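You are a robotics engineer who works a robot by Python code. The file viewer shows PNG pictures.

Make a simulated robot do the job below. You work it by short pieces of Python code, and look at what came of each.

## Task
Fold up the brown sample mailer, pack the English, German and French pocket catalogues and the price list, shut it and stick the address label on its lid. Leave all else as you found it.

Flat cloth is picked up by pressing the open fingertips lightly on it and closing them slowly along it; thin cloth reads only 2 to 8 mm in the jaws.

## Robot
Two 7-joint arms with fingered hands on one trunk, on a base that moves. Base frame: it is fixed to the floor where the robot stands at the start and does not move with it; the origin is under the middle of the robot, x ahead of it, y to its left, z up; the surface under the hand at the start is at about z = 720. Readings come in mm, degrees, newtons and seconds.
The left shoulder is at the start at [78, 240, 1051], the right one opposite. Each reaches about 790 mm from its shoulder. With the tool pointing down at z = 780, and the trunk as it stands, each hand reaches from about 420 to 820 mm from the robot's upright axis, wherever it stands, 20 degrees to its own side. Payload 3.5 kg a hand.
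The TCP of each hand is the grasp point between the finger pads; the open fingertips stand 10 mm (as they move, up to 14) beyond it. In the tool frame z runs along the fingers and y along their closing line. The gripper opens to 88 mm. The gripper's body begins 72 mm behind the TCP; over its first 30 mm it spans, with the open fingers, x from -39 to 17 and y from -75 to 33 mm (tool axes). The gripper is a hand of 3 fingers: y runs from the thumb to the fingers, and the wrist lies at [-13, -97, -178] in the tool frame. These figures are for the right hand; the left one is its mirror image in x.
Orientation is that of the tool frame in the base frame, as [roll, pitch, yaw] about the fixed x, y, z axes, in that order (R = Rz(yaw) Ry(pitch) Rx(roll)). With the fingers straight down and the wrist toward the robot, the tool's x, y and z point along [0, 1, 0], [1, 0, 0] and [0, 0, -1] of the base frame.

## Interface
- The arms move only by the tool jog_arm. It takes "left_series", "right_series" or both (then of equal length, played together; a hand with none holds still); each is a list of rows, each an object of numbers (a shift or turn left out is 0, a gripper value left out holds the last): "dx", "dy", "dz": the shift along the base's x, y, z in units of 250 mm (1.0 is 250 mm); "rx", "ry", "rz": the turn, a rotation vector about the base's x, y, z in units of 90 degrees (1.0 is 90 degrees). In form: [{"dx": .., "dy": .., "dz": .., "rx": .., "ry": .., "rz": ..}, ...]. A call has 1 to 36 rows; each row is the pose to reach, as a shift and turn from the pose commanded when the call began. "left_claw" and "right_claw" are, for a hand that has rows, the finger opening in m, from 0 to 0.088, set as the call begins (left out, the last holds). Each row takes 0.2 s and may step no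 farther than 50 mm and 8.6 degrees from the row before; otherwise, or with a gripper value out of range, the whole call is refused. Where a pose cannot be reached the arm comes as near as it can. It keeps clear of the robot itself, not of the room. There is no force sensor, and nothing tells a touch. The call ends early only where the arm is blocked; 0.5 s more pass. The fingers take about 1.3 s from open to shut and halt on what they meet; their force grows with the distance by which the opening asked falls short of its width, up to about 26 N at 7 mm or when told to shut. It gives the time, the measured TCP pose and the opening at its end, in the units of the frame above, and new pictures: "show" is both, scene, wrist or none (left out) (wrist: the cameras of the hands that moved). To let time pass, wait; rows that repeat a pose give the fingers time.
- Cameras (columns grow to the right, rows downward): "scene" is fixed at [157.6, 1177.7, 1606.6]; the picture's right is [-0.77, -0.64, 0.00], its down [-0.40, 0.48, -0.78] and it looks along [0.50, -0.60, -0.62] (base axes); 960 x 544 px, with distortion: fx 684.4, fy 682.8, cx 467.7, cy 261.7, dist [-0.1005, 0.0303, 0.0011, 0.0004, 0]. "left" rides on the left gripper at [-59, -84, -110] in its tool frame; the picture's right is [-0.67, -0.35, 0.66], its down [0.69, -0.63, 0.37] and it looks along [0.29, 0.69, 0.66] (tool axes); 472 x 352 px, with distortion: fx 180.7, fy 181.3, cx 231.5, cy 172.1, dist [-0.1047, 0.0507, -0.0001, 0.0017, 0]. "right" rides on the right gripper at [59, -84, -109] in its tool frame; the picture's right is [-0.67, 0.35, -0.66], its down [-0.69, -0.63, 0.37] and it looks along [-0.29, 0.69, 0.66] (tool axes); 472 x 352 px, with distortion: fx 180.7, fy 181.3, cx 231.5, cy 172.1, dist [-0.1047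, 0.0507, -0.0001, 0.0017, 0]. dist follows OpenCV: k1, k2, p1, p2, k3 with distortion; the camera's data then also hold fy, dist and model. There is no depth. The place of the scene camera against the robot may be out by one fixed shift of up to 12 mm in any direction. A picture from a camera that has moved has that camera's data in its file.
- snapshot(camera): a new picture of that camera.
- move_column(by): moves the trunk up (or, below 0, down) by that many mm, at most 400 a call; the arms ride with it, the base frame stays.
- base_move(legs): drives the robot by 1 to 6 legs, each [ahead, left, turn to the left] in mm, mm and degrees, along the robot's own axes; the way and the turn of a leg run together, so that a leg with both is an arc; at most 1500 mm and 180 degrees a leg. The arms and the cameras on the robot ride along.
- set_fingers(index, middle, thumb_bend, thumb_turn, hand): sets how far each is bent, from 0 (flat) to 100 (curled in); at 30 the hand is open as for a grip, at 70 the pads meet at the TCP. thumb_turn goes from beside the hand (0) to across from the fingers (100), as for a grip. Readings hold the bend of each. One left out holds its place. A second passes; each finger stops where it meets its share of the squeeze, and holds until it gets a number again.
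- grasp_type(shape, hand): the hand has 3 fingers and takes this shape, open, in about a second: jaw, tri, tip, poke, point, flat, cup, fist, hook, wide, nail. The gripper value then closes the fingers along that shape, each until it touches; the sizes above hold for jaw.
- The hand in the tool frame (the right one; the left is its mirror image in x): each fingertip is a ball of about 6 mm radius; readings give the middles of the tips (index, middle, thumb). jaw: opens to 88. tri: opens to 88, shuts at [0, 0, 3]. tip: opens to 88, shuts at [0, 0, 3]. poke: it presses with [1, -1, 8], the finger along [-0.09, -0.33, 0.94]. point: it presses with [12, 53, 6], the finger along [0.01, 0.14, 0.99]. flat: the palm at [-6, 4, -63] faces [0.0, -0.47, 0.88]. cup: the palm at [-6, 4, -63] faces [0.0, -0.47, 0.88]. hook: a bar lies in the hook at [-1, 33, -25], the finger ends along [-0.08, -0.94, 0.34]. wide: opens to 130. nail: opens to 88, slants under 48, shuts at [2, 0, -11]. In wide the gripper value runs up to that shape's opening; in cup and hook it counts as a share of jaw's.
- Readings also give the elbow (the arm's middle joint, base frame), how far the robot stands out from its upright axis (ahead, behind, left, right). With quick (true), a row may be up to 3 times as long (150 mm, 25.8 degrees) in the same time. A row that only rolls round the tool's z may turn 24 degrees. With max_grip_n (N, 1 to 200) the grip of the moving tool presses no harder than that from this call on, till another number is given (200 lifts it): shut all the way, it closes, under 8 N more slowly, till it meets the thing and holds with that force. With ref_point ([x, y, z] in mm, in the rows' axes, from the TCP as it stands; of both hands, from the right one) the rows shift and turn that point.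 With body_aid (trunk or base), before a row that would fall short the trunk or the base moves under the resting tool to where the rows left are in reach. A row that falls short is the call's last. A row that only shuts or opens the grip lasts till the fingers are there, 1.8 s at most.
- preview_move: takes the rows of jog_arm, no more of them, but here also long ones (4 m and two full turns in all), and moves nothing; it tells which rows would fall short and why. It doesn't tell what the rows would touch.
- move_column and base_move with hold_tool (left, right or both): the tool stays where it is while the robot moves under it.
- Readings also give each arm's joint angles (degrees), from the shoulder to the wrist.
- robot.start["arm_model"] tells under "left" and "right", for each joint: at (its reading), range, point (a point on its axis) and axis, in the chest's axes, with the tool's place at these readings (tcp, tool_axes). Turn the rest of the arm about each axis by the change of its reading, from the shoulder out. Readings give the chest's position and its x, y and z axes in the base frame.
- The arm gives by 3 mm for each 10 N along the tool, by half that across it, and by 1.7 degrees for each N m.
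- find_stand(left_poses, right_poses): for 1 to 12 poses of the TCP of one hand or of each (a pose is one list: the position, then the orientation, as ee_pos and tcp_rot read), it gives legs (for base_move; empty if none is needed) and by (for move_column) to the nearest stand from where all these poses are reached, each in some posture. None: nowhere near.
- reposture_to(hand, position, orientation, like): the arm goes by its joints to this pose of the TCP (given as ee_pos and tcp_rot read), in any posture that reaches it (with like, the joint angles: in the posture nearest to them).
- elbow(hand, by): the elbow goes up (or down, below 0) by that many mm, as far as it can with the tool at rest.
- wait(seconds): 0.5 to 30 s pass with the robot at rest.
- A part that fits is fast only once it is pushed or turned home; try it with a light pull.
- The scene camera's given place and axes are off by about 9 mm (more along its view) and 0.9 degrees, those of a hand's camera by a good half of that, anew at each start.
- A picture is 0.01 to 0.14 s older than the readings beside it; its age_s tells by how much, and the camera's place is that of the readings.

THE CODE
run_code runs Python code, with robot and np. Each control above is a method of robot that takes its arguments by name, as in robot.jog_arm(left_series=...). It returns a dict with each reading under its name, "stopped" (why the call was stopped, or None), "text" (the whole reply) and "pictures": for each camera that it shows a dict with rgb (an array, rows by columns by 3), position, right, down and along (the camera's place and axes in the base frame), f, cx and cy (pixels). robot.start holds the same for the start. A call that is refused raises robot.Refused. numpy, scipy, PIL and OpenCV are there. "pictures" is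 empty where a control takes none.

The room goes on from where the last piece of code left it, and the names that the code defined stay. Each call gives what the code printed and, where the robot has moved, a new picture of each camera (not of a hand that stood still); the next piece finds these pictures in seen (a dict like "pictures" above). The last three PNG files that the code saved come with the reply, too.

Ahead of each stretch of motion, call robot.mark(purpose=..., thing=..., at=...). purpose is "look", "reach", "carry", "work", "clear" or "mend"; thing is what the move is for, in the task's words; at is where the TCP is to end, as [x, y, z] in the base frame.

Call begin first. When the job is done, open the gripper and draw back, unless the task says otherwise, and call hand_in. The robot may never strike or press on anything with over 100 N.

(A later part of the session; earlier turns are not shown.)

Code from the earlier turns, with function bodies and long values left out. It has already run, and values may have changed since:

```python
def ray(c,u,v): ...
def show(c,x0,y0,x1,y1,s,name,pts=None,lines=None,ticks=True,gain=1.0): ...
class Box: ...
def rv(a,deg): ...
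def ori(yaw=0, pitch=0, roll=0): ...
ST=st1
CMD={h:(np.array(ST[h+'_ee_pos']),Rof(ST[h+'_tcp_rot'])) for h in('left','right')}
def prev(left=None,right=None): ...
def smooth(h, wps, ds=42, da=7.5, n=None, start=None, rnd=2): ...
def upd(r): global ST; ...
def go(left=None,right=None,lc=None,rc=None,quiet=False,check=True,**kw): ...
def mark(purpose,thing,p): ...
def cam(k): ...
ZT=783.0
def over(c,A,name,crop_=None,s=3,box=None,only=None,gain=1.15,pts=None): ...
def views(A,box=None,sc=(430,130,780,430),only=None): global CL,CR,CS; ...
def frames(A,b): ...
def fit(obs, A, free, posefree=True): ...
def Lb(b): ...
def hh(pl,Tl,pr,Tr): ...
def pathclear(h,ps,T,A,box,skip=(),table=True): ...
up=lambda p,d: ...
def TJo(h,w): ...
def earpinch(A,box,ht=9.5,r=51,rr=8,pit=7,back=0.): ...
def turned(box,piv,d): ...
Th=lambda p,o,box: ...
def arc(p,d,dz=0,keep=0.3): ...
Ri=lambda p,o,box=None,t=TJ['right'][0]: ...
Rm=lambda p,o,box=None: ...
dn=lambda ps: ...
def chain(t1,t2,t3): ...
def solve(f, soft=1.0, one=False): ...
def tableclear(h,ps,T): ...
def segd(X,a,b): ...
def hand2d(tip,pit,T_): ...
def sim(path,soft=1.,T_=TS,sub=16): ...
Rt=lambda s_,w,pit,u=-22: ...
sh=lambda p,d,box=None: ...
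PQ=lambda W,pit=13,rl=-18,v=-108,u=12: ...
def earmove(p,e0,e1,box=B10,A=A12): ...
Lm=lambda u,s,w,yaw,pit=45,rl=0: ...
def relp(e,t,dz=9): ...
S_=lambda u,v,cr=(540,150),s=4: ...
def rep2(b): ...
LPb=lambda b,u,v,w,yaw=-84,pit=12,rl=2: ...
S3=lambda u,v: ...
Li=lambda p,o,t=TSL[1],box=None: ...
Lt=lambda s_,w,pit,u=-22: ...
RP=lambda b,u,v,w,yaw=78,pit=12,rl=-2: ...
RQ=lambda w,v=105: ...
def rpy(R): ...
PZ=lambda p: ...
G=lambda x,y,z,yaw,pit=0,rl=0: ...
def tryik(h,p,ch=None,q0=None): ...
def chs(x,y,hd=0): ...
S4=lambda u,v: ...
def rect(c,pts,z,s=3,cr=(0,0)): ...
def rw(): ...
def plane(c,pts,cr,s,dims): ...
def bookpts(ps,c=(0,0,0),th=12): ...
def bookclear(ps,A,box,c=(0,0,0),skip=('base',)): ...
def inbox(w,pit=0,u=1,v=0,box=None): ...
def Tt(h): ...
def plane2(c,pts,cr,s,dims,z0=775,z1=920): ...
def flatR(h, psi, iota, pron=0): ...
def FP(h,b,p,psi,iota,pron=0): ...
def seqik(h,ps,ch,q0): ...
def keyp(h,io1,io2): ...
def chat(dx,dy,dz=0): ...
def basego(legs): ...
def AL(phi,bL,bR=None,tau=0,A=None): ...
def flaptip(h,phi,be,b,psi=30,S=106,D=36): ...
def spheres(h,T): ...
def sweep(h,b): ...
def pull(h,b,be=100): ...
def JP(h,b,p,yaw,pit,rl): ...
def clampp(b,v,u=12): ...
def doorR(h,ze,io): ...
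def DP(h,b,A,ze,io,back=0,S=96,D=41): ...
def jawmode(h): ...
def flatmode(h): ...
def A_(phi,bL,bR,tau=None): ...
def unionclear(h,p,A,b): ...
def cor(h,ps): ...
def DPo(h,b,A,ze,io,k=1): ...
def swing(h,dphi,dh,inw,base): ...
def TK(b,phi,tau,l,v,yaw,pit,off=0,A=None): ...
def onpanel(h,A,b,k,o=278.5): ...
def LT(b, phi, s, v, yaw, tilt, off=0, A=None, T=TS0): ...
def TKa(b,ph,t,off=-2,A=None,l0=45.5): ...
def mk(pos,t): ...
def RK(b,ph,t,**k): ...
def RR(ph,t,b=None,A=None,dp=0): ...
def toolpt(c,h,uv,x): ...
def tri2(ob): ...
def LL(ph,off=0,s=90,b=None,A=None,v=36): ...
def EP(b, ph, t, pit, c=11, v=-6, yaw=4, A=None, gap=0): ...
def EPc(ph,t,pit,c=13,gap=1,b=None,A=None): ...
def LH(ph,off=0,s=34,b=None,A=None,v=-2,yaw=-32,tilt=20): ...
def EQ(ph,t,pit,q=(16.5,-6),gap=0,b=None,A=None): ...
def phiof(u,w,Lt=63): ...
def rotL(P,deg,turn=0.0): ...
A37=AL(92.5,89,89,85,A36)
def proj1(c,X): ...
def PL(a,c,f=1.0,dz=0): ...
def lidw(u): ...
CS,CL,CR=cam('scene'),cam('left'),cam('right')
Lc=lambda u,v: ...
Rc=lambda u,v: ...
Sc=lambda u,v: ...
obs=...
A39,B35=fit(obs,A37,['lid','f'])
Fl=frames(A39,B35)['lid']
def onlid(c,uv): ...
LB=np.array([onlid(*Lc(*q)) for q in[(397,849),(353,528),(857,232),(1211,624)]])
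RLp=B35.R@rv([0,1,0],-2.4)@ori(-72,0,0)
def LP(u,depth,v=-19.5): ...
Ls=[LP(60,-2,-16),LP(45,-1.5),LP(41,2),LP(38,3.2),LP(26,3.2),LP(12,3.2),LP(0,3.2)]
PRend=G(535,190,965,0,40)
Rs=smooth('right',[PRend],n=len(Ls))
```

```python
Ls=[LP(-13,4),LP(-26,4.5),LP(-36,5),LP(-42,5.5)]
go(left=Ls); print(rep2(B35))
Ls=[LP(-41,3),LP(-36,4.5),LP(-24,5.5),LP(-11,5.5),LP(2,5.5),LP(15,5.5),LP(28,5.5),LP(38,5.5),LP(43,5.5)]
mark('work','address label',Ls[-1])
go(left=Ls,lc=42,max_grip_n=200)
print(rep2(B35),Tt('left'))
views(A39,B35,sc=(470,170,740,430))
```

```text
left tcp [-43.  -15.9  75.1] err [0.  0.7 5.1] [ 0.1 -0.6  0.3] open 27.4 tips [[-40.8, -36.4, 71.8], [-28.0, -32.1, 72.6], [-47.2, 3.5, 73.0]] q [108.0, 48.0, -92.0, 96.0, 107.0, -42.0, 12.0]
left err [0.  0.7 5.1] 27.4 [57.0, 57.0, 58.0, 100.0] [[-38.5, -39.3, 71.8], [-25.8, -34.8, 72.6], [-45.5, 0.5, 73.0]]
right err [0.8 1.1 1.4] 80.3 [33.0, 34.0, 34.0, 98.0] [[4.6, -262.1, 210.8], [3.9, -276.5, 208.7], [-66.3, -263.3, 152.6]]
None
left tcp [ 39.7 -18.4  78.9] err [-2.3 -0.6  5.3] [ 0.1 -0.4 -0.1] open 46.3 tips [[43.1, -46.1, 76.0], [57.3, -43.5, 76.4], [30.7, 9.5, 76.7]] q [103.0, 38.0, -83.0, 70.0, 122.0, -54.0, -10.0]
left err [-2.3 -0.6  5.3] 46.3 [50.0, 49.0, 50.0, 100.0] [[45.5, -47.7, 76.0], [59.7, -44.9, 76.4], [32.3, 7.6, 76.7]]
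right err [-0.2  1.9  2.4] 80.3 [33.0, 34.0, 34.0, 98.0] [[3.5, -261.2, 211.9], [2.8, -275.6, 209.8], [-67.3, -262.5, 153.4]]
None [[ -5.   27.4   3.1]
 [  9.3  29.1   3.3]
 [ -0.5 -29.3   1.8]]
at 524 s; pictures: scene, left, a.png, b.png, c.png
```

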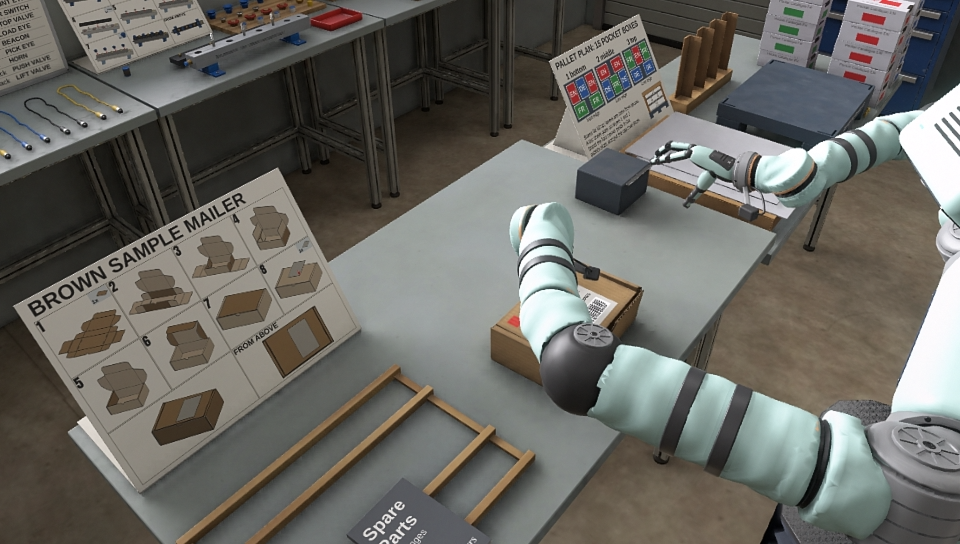

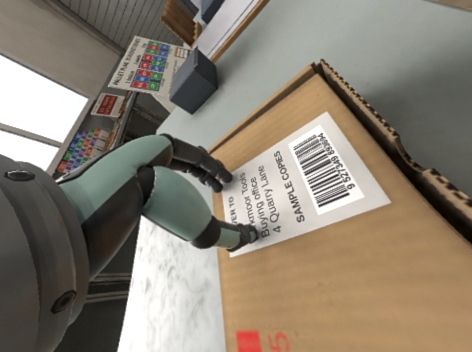

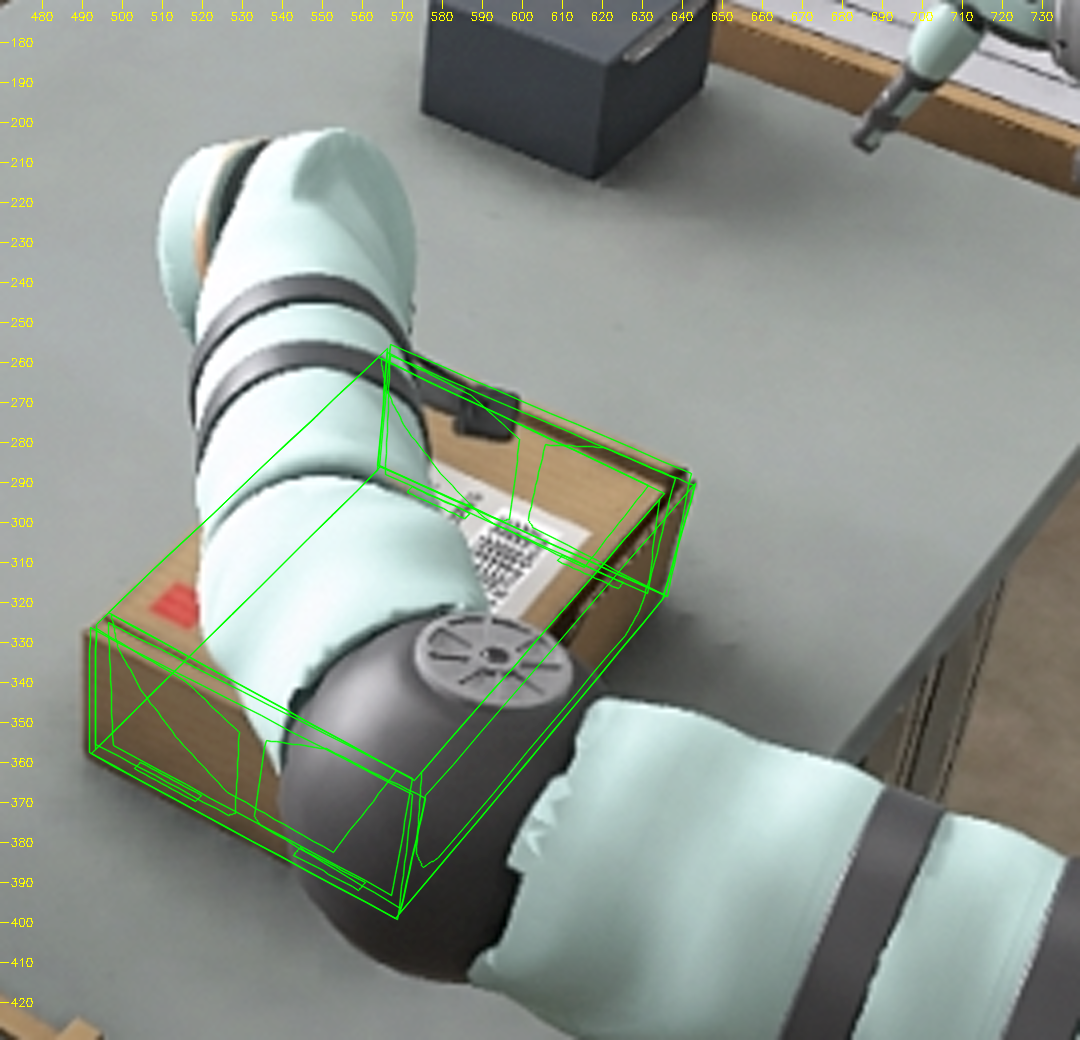

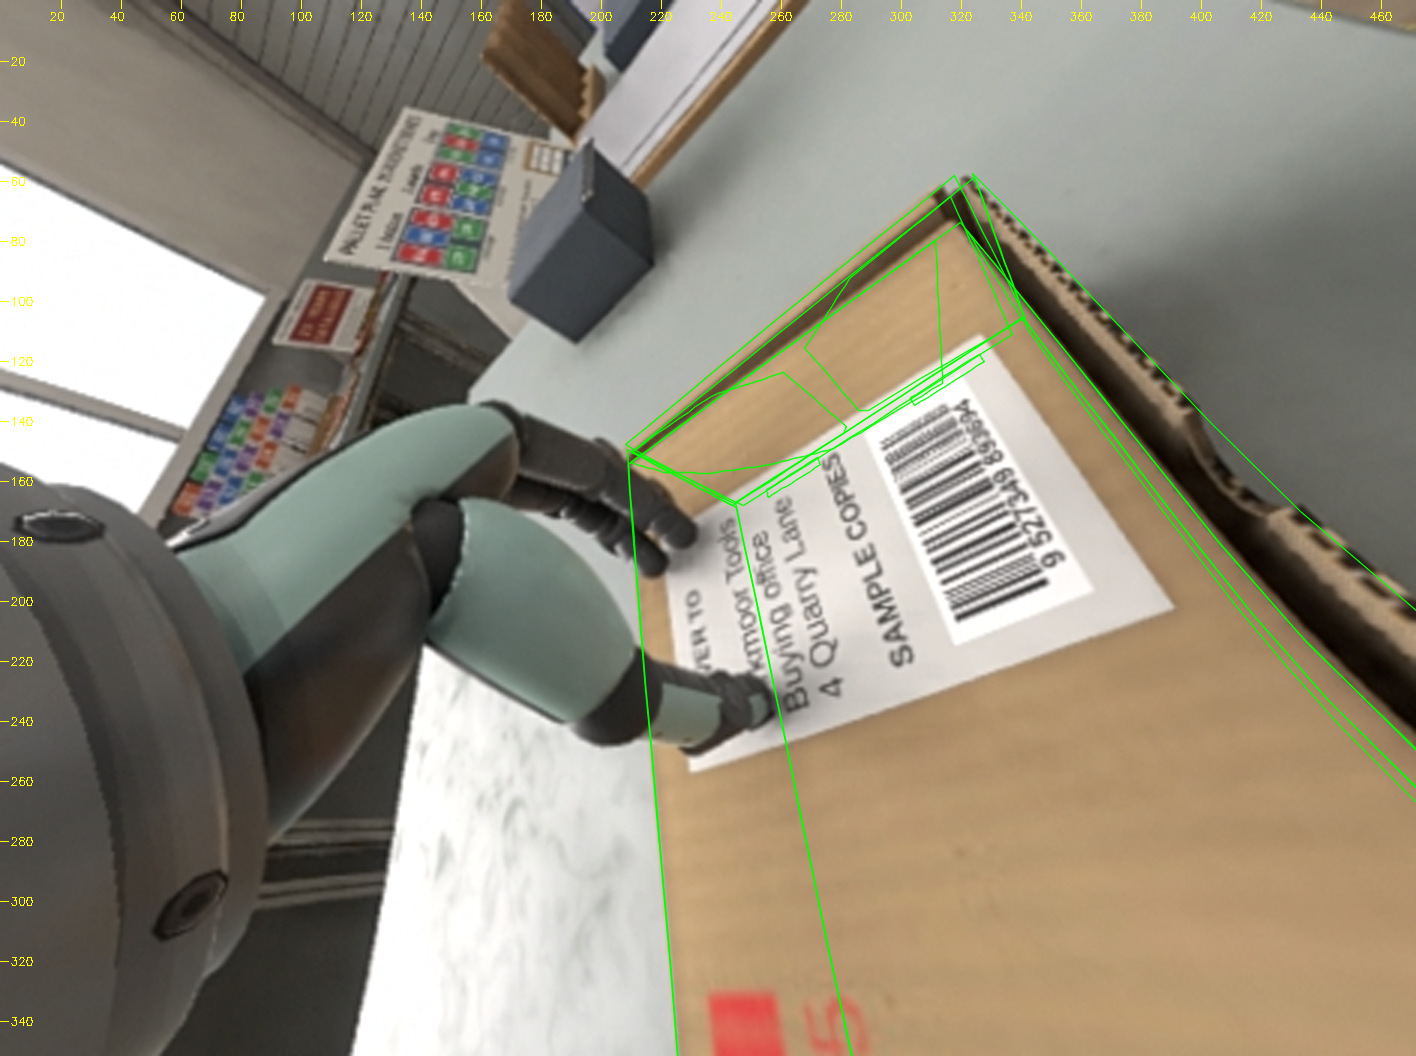

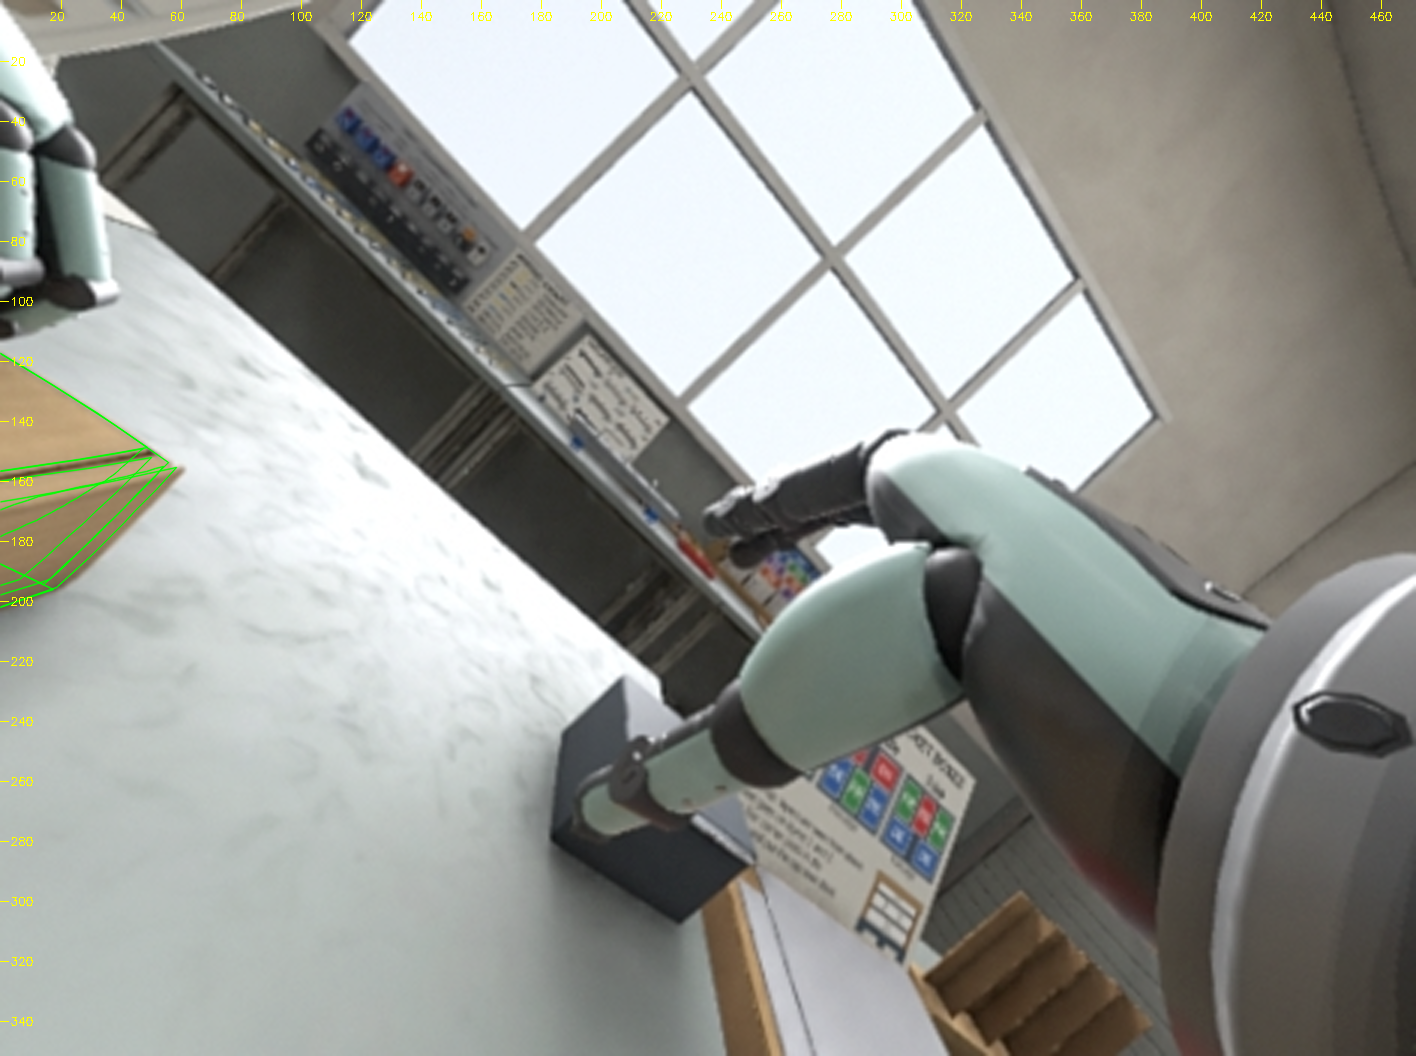

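```python
PLend=G(530,690,1000,-25,22)
Ls=smooth('left',[up(CMD['left'],60),PLend],ds=38)
print(len(Ls),prev(left=Ls))
mark('clear','sample mailer',PLend)
go(left=Ls,lc=80)
CS,CL=cam('scene'),cam('left')
show(CS,470,235,670,415,6,'a.png',gain=1.15); show(CL,0,0,472,352,3,'b.png')
from PIL import Image
s0=robot.start['pictures'].get('scene')
if s0 is not None: Image.fromarray(np.vstack([s0['rgb'],CS['rgb']])).save('c.png')
```

```text
10 every row is in reach
left fingertips at the last pose, as now bent (base frame): [[551.0, 675.0, 1008.0], [558.0, 687.0, 1008.0], [504.0, 702.0, 987.0]]
left tcp [-21.2 237.9 218.1] err [-3.5  1.7  1.1] [ 0.2 -0.  -0.1] open 79.4 tips [[15.8, 213.0, 232.5], [22.0, 225.0, 232.7], [-58.7, 257.7, 198.8]] q [110.0, 98.0, -89.0, 123.0, 78.0, -36.0, 53.0]
at 526 s; pictures: scene, left, a.png, b.png, c.png
```

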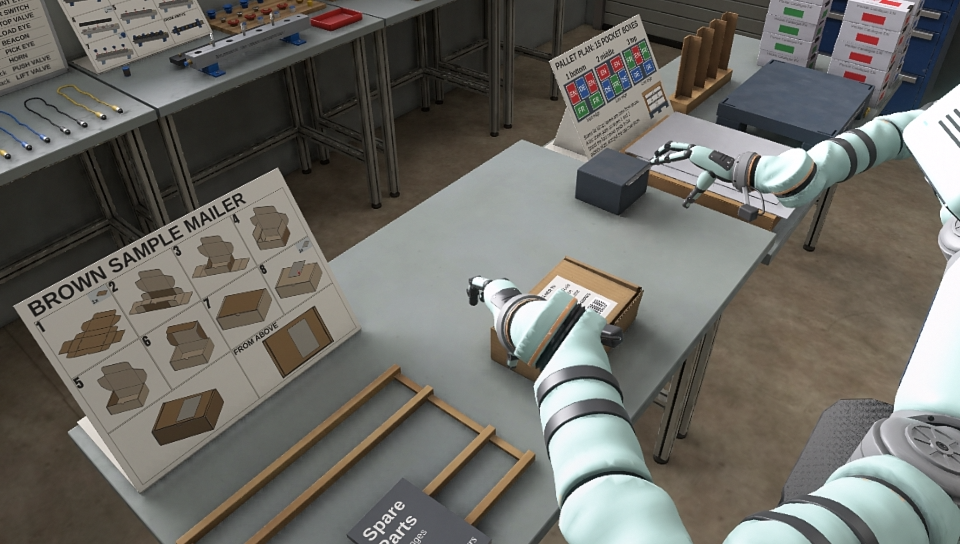

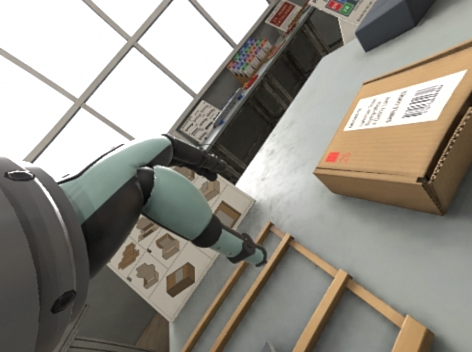

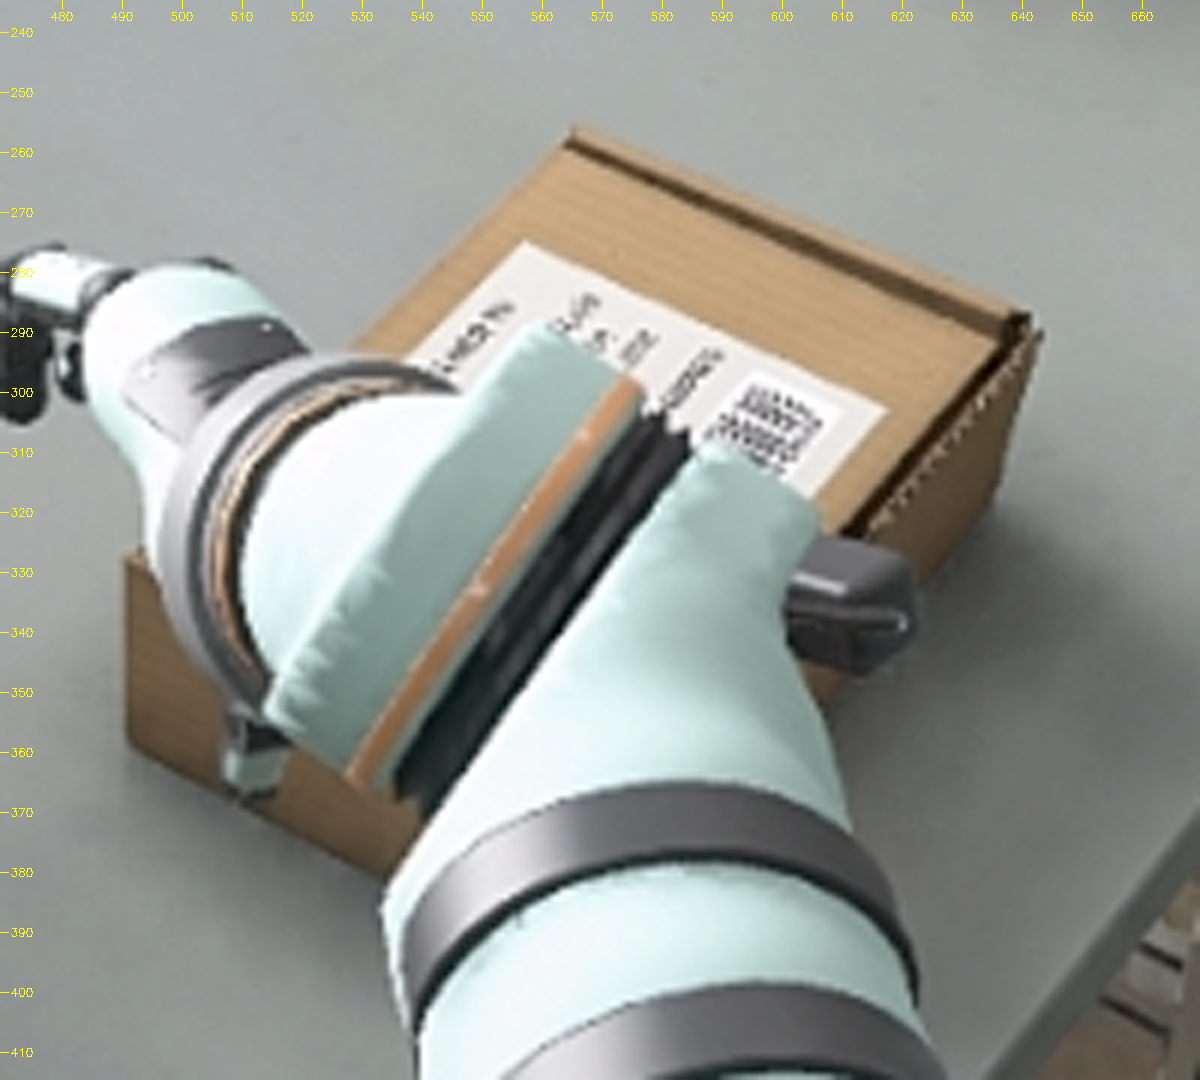

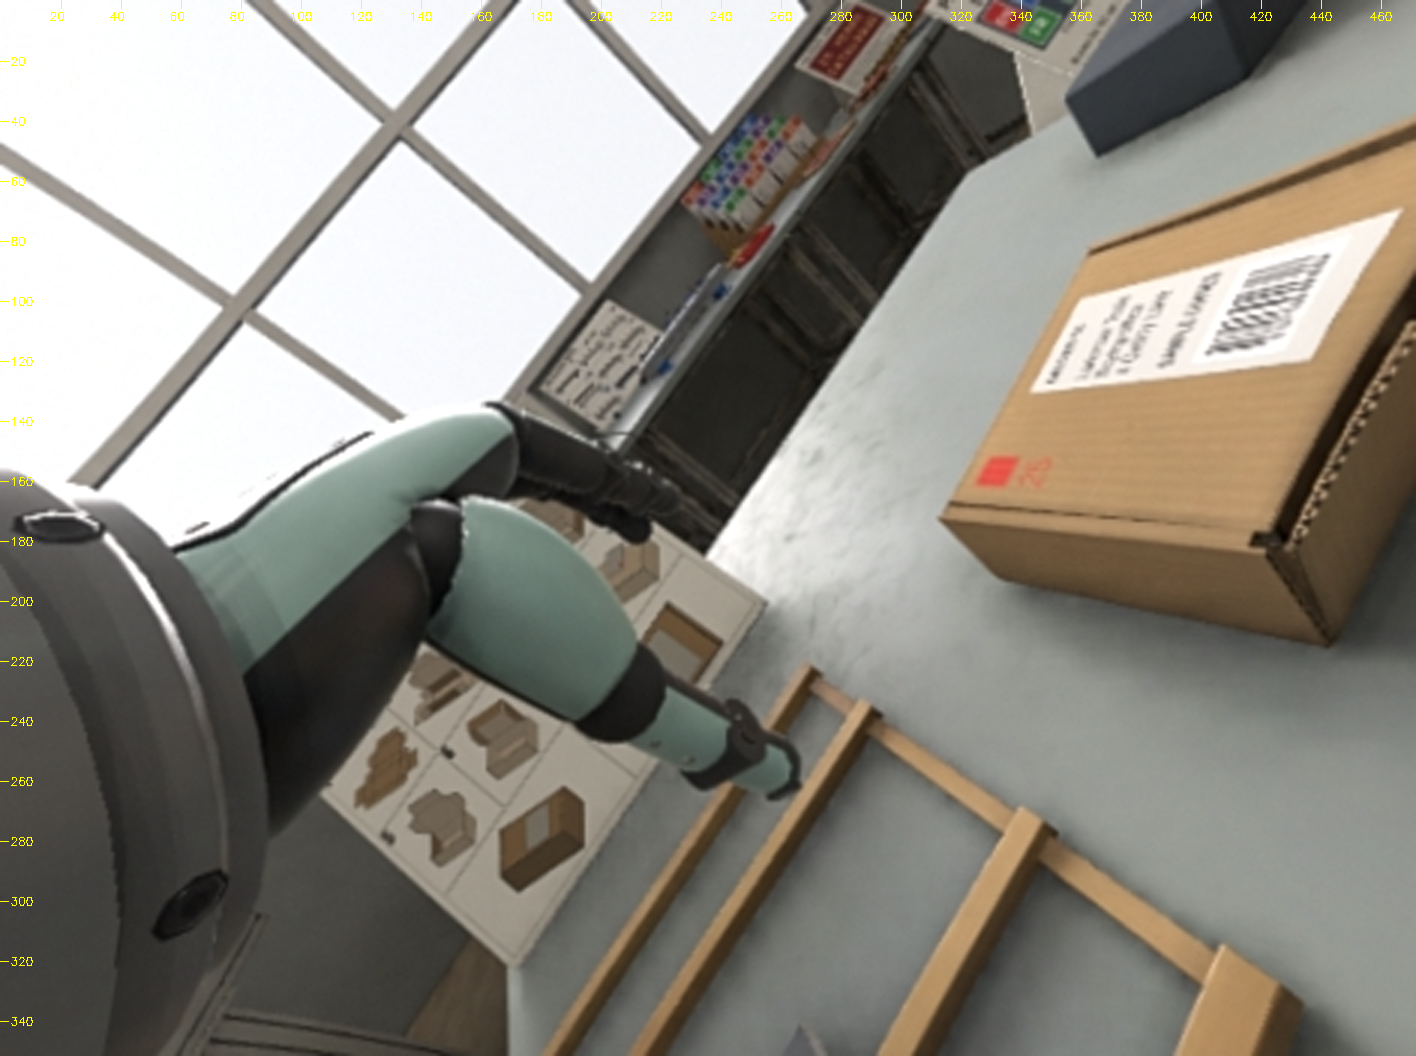

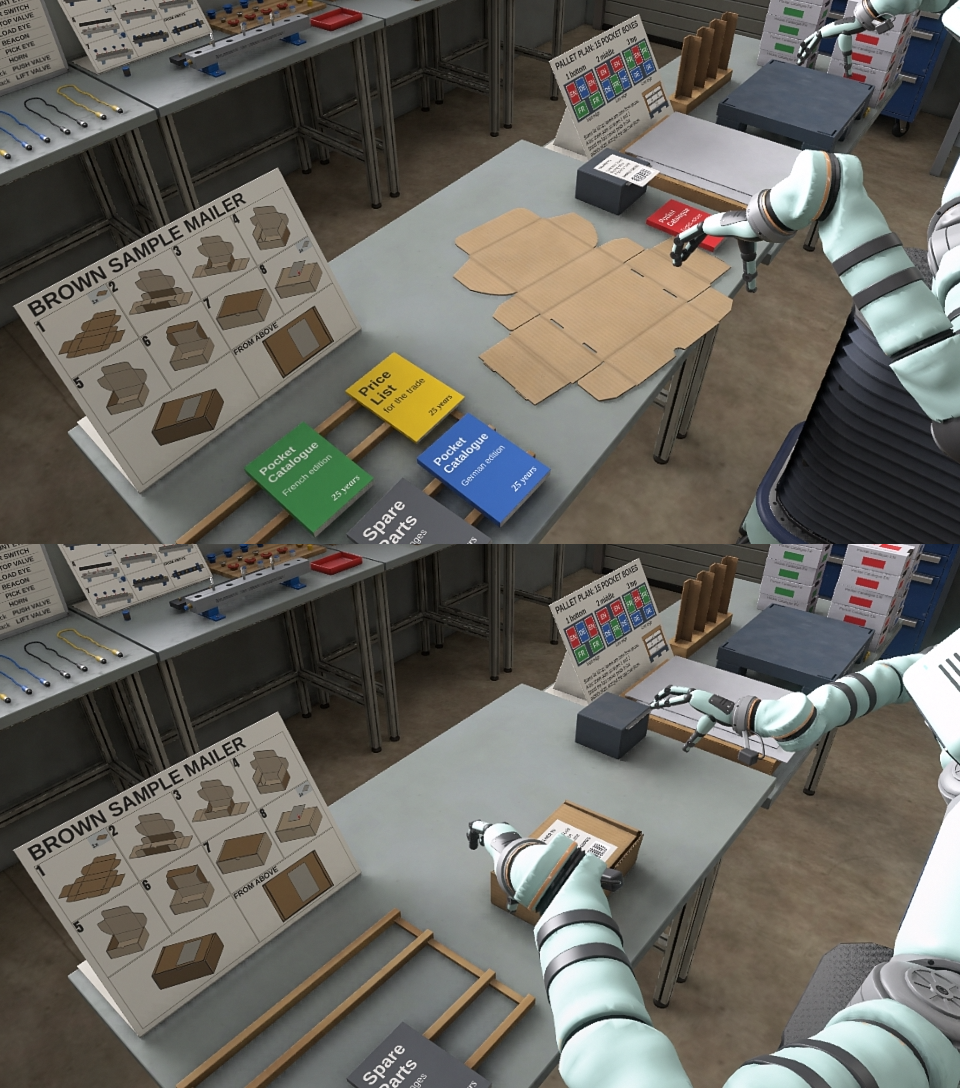

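```python
a=CS['rgb'][245:335,550:655].astype(float)
upd(robot.wait(seconds=6))
CS,CL=cam('scene'),cam('left')
b=CS['rgb'][245:335,550:655].astype(float)
print(np.abs(a-b).mean(),np.abs(a-b).max(),ST['left_gripper_width'],ST['right_gripper_width'])
show(CS,540,245,660,345,9,'a.png',gain=1.15); show(CL,300,30,472,230,6,'b.png',gain=1.15)
```

```text
2.4469135802469135 126.0 79.4 80.3
at 532 s; pictures: scene, a.png, b.png
```

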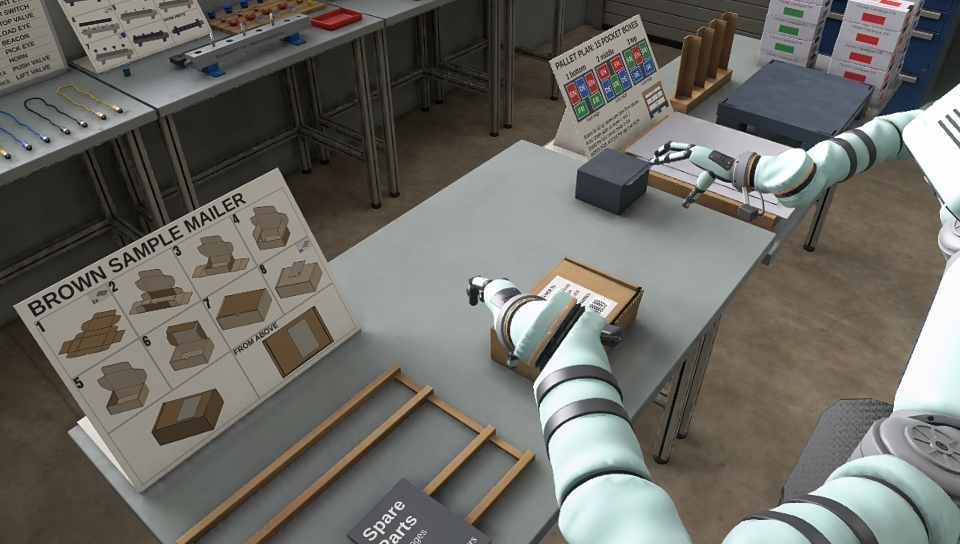

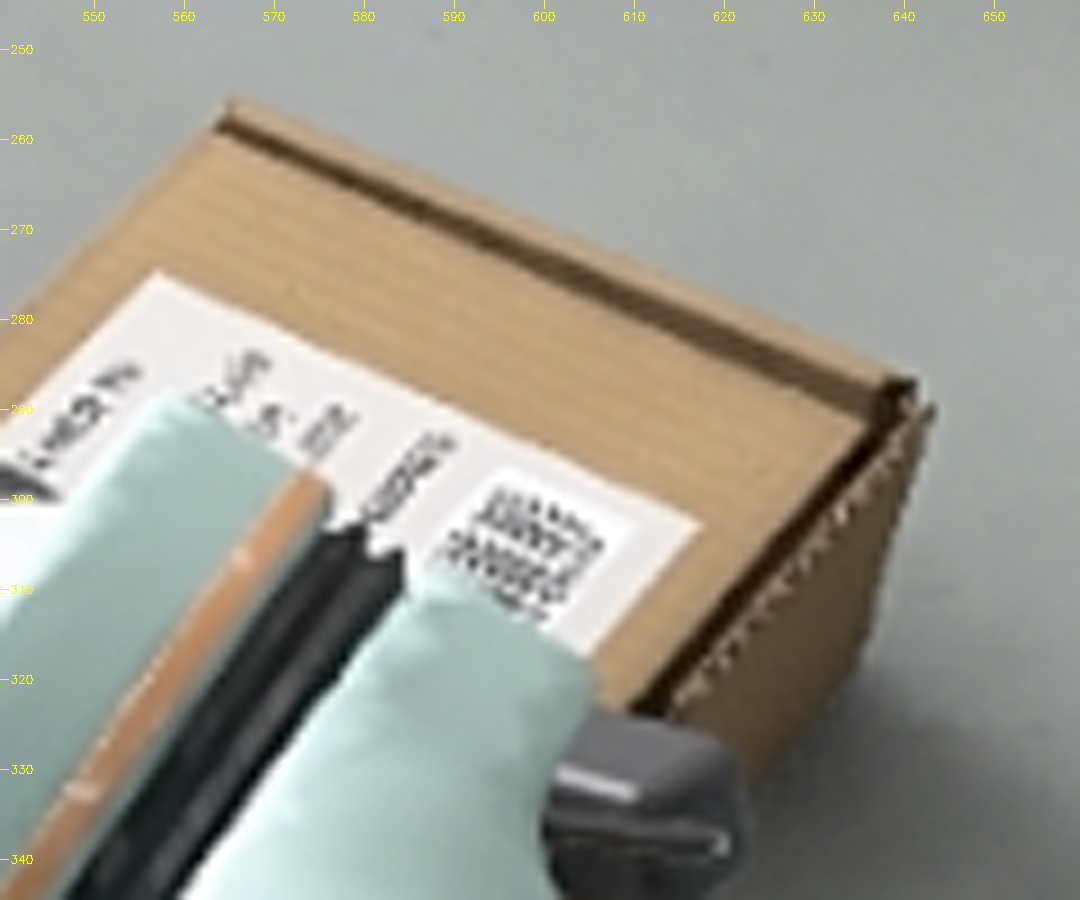

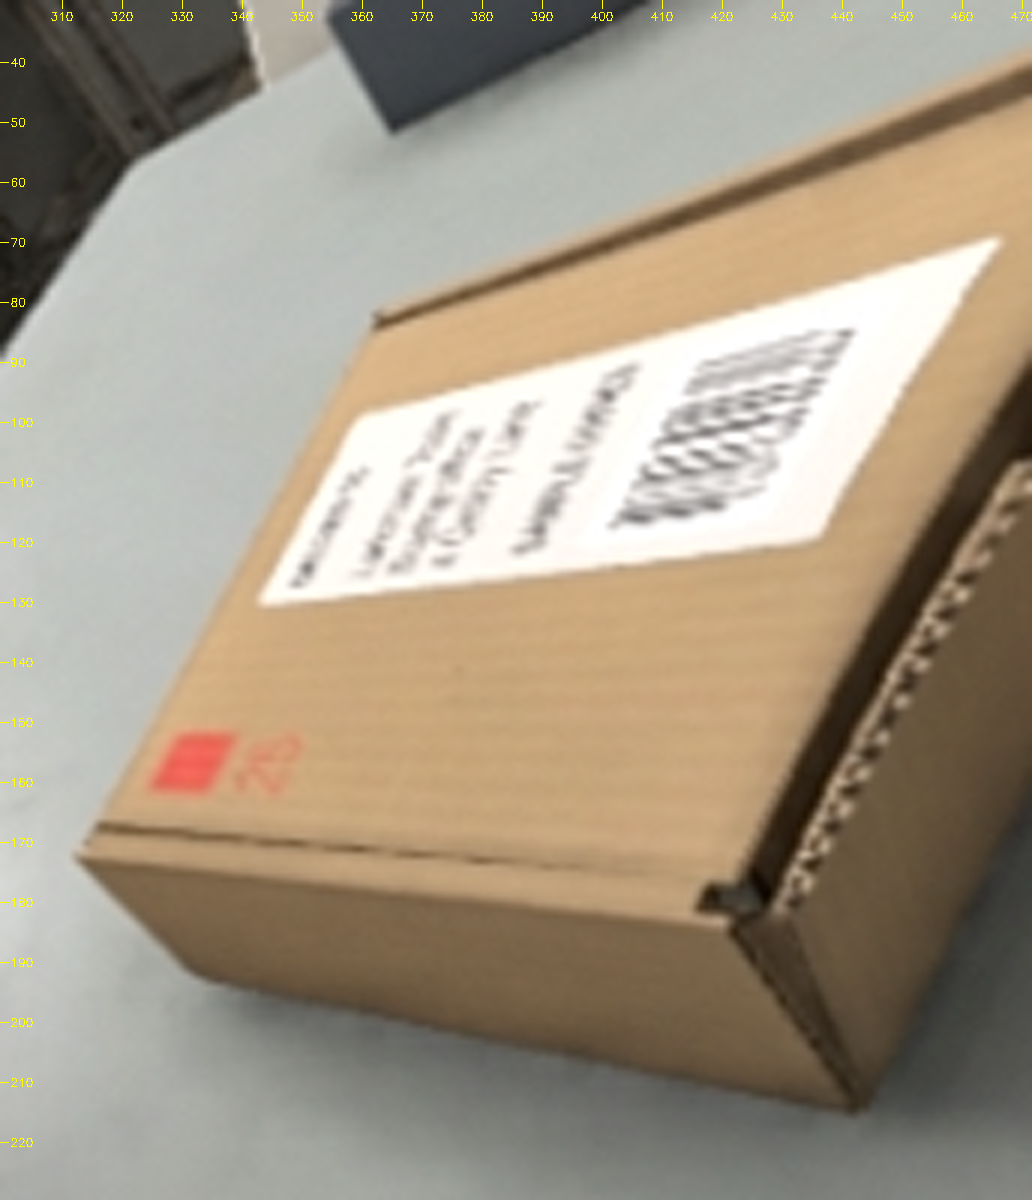

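Request:
hand_in()

```text
Handed in.
```

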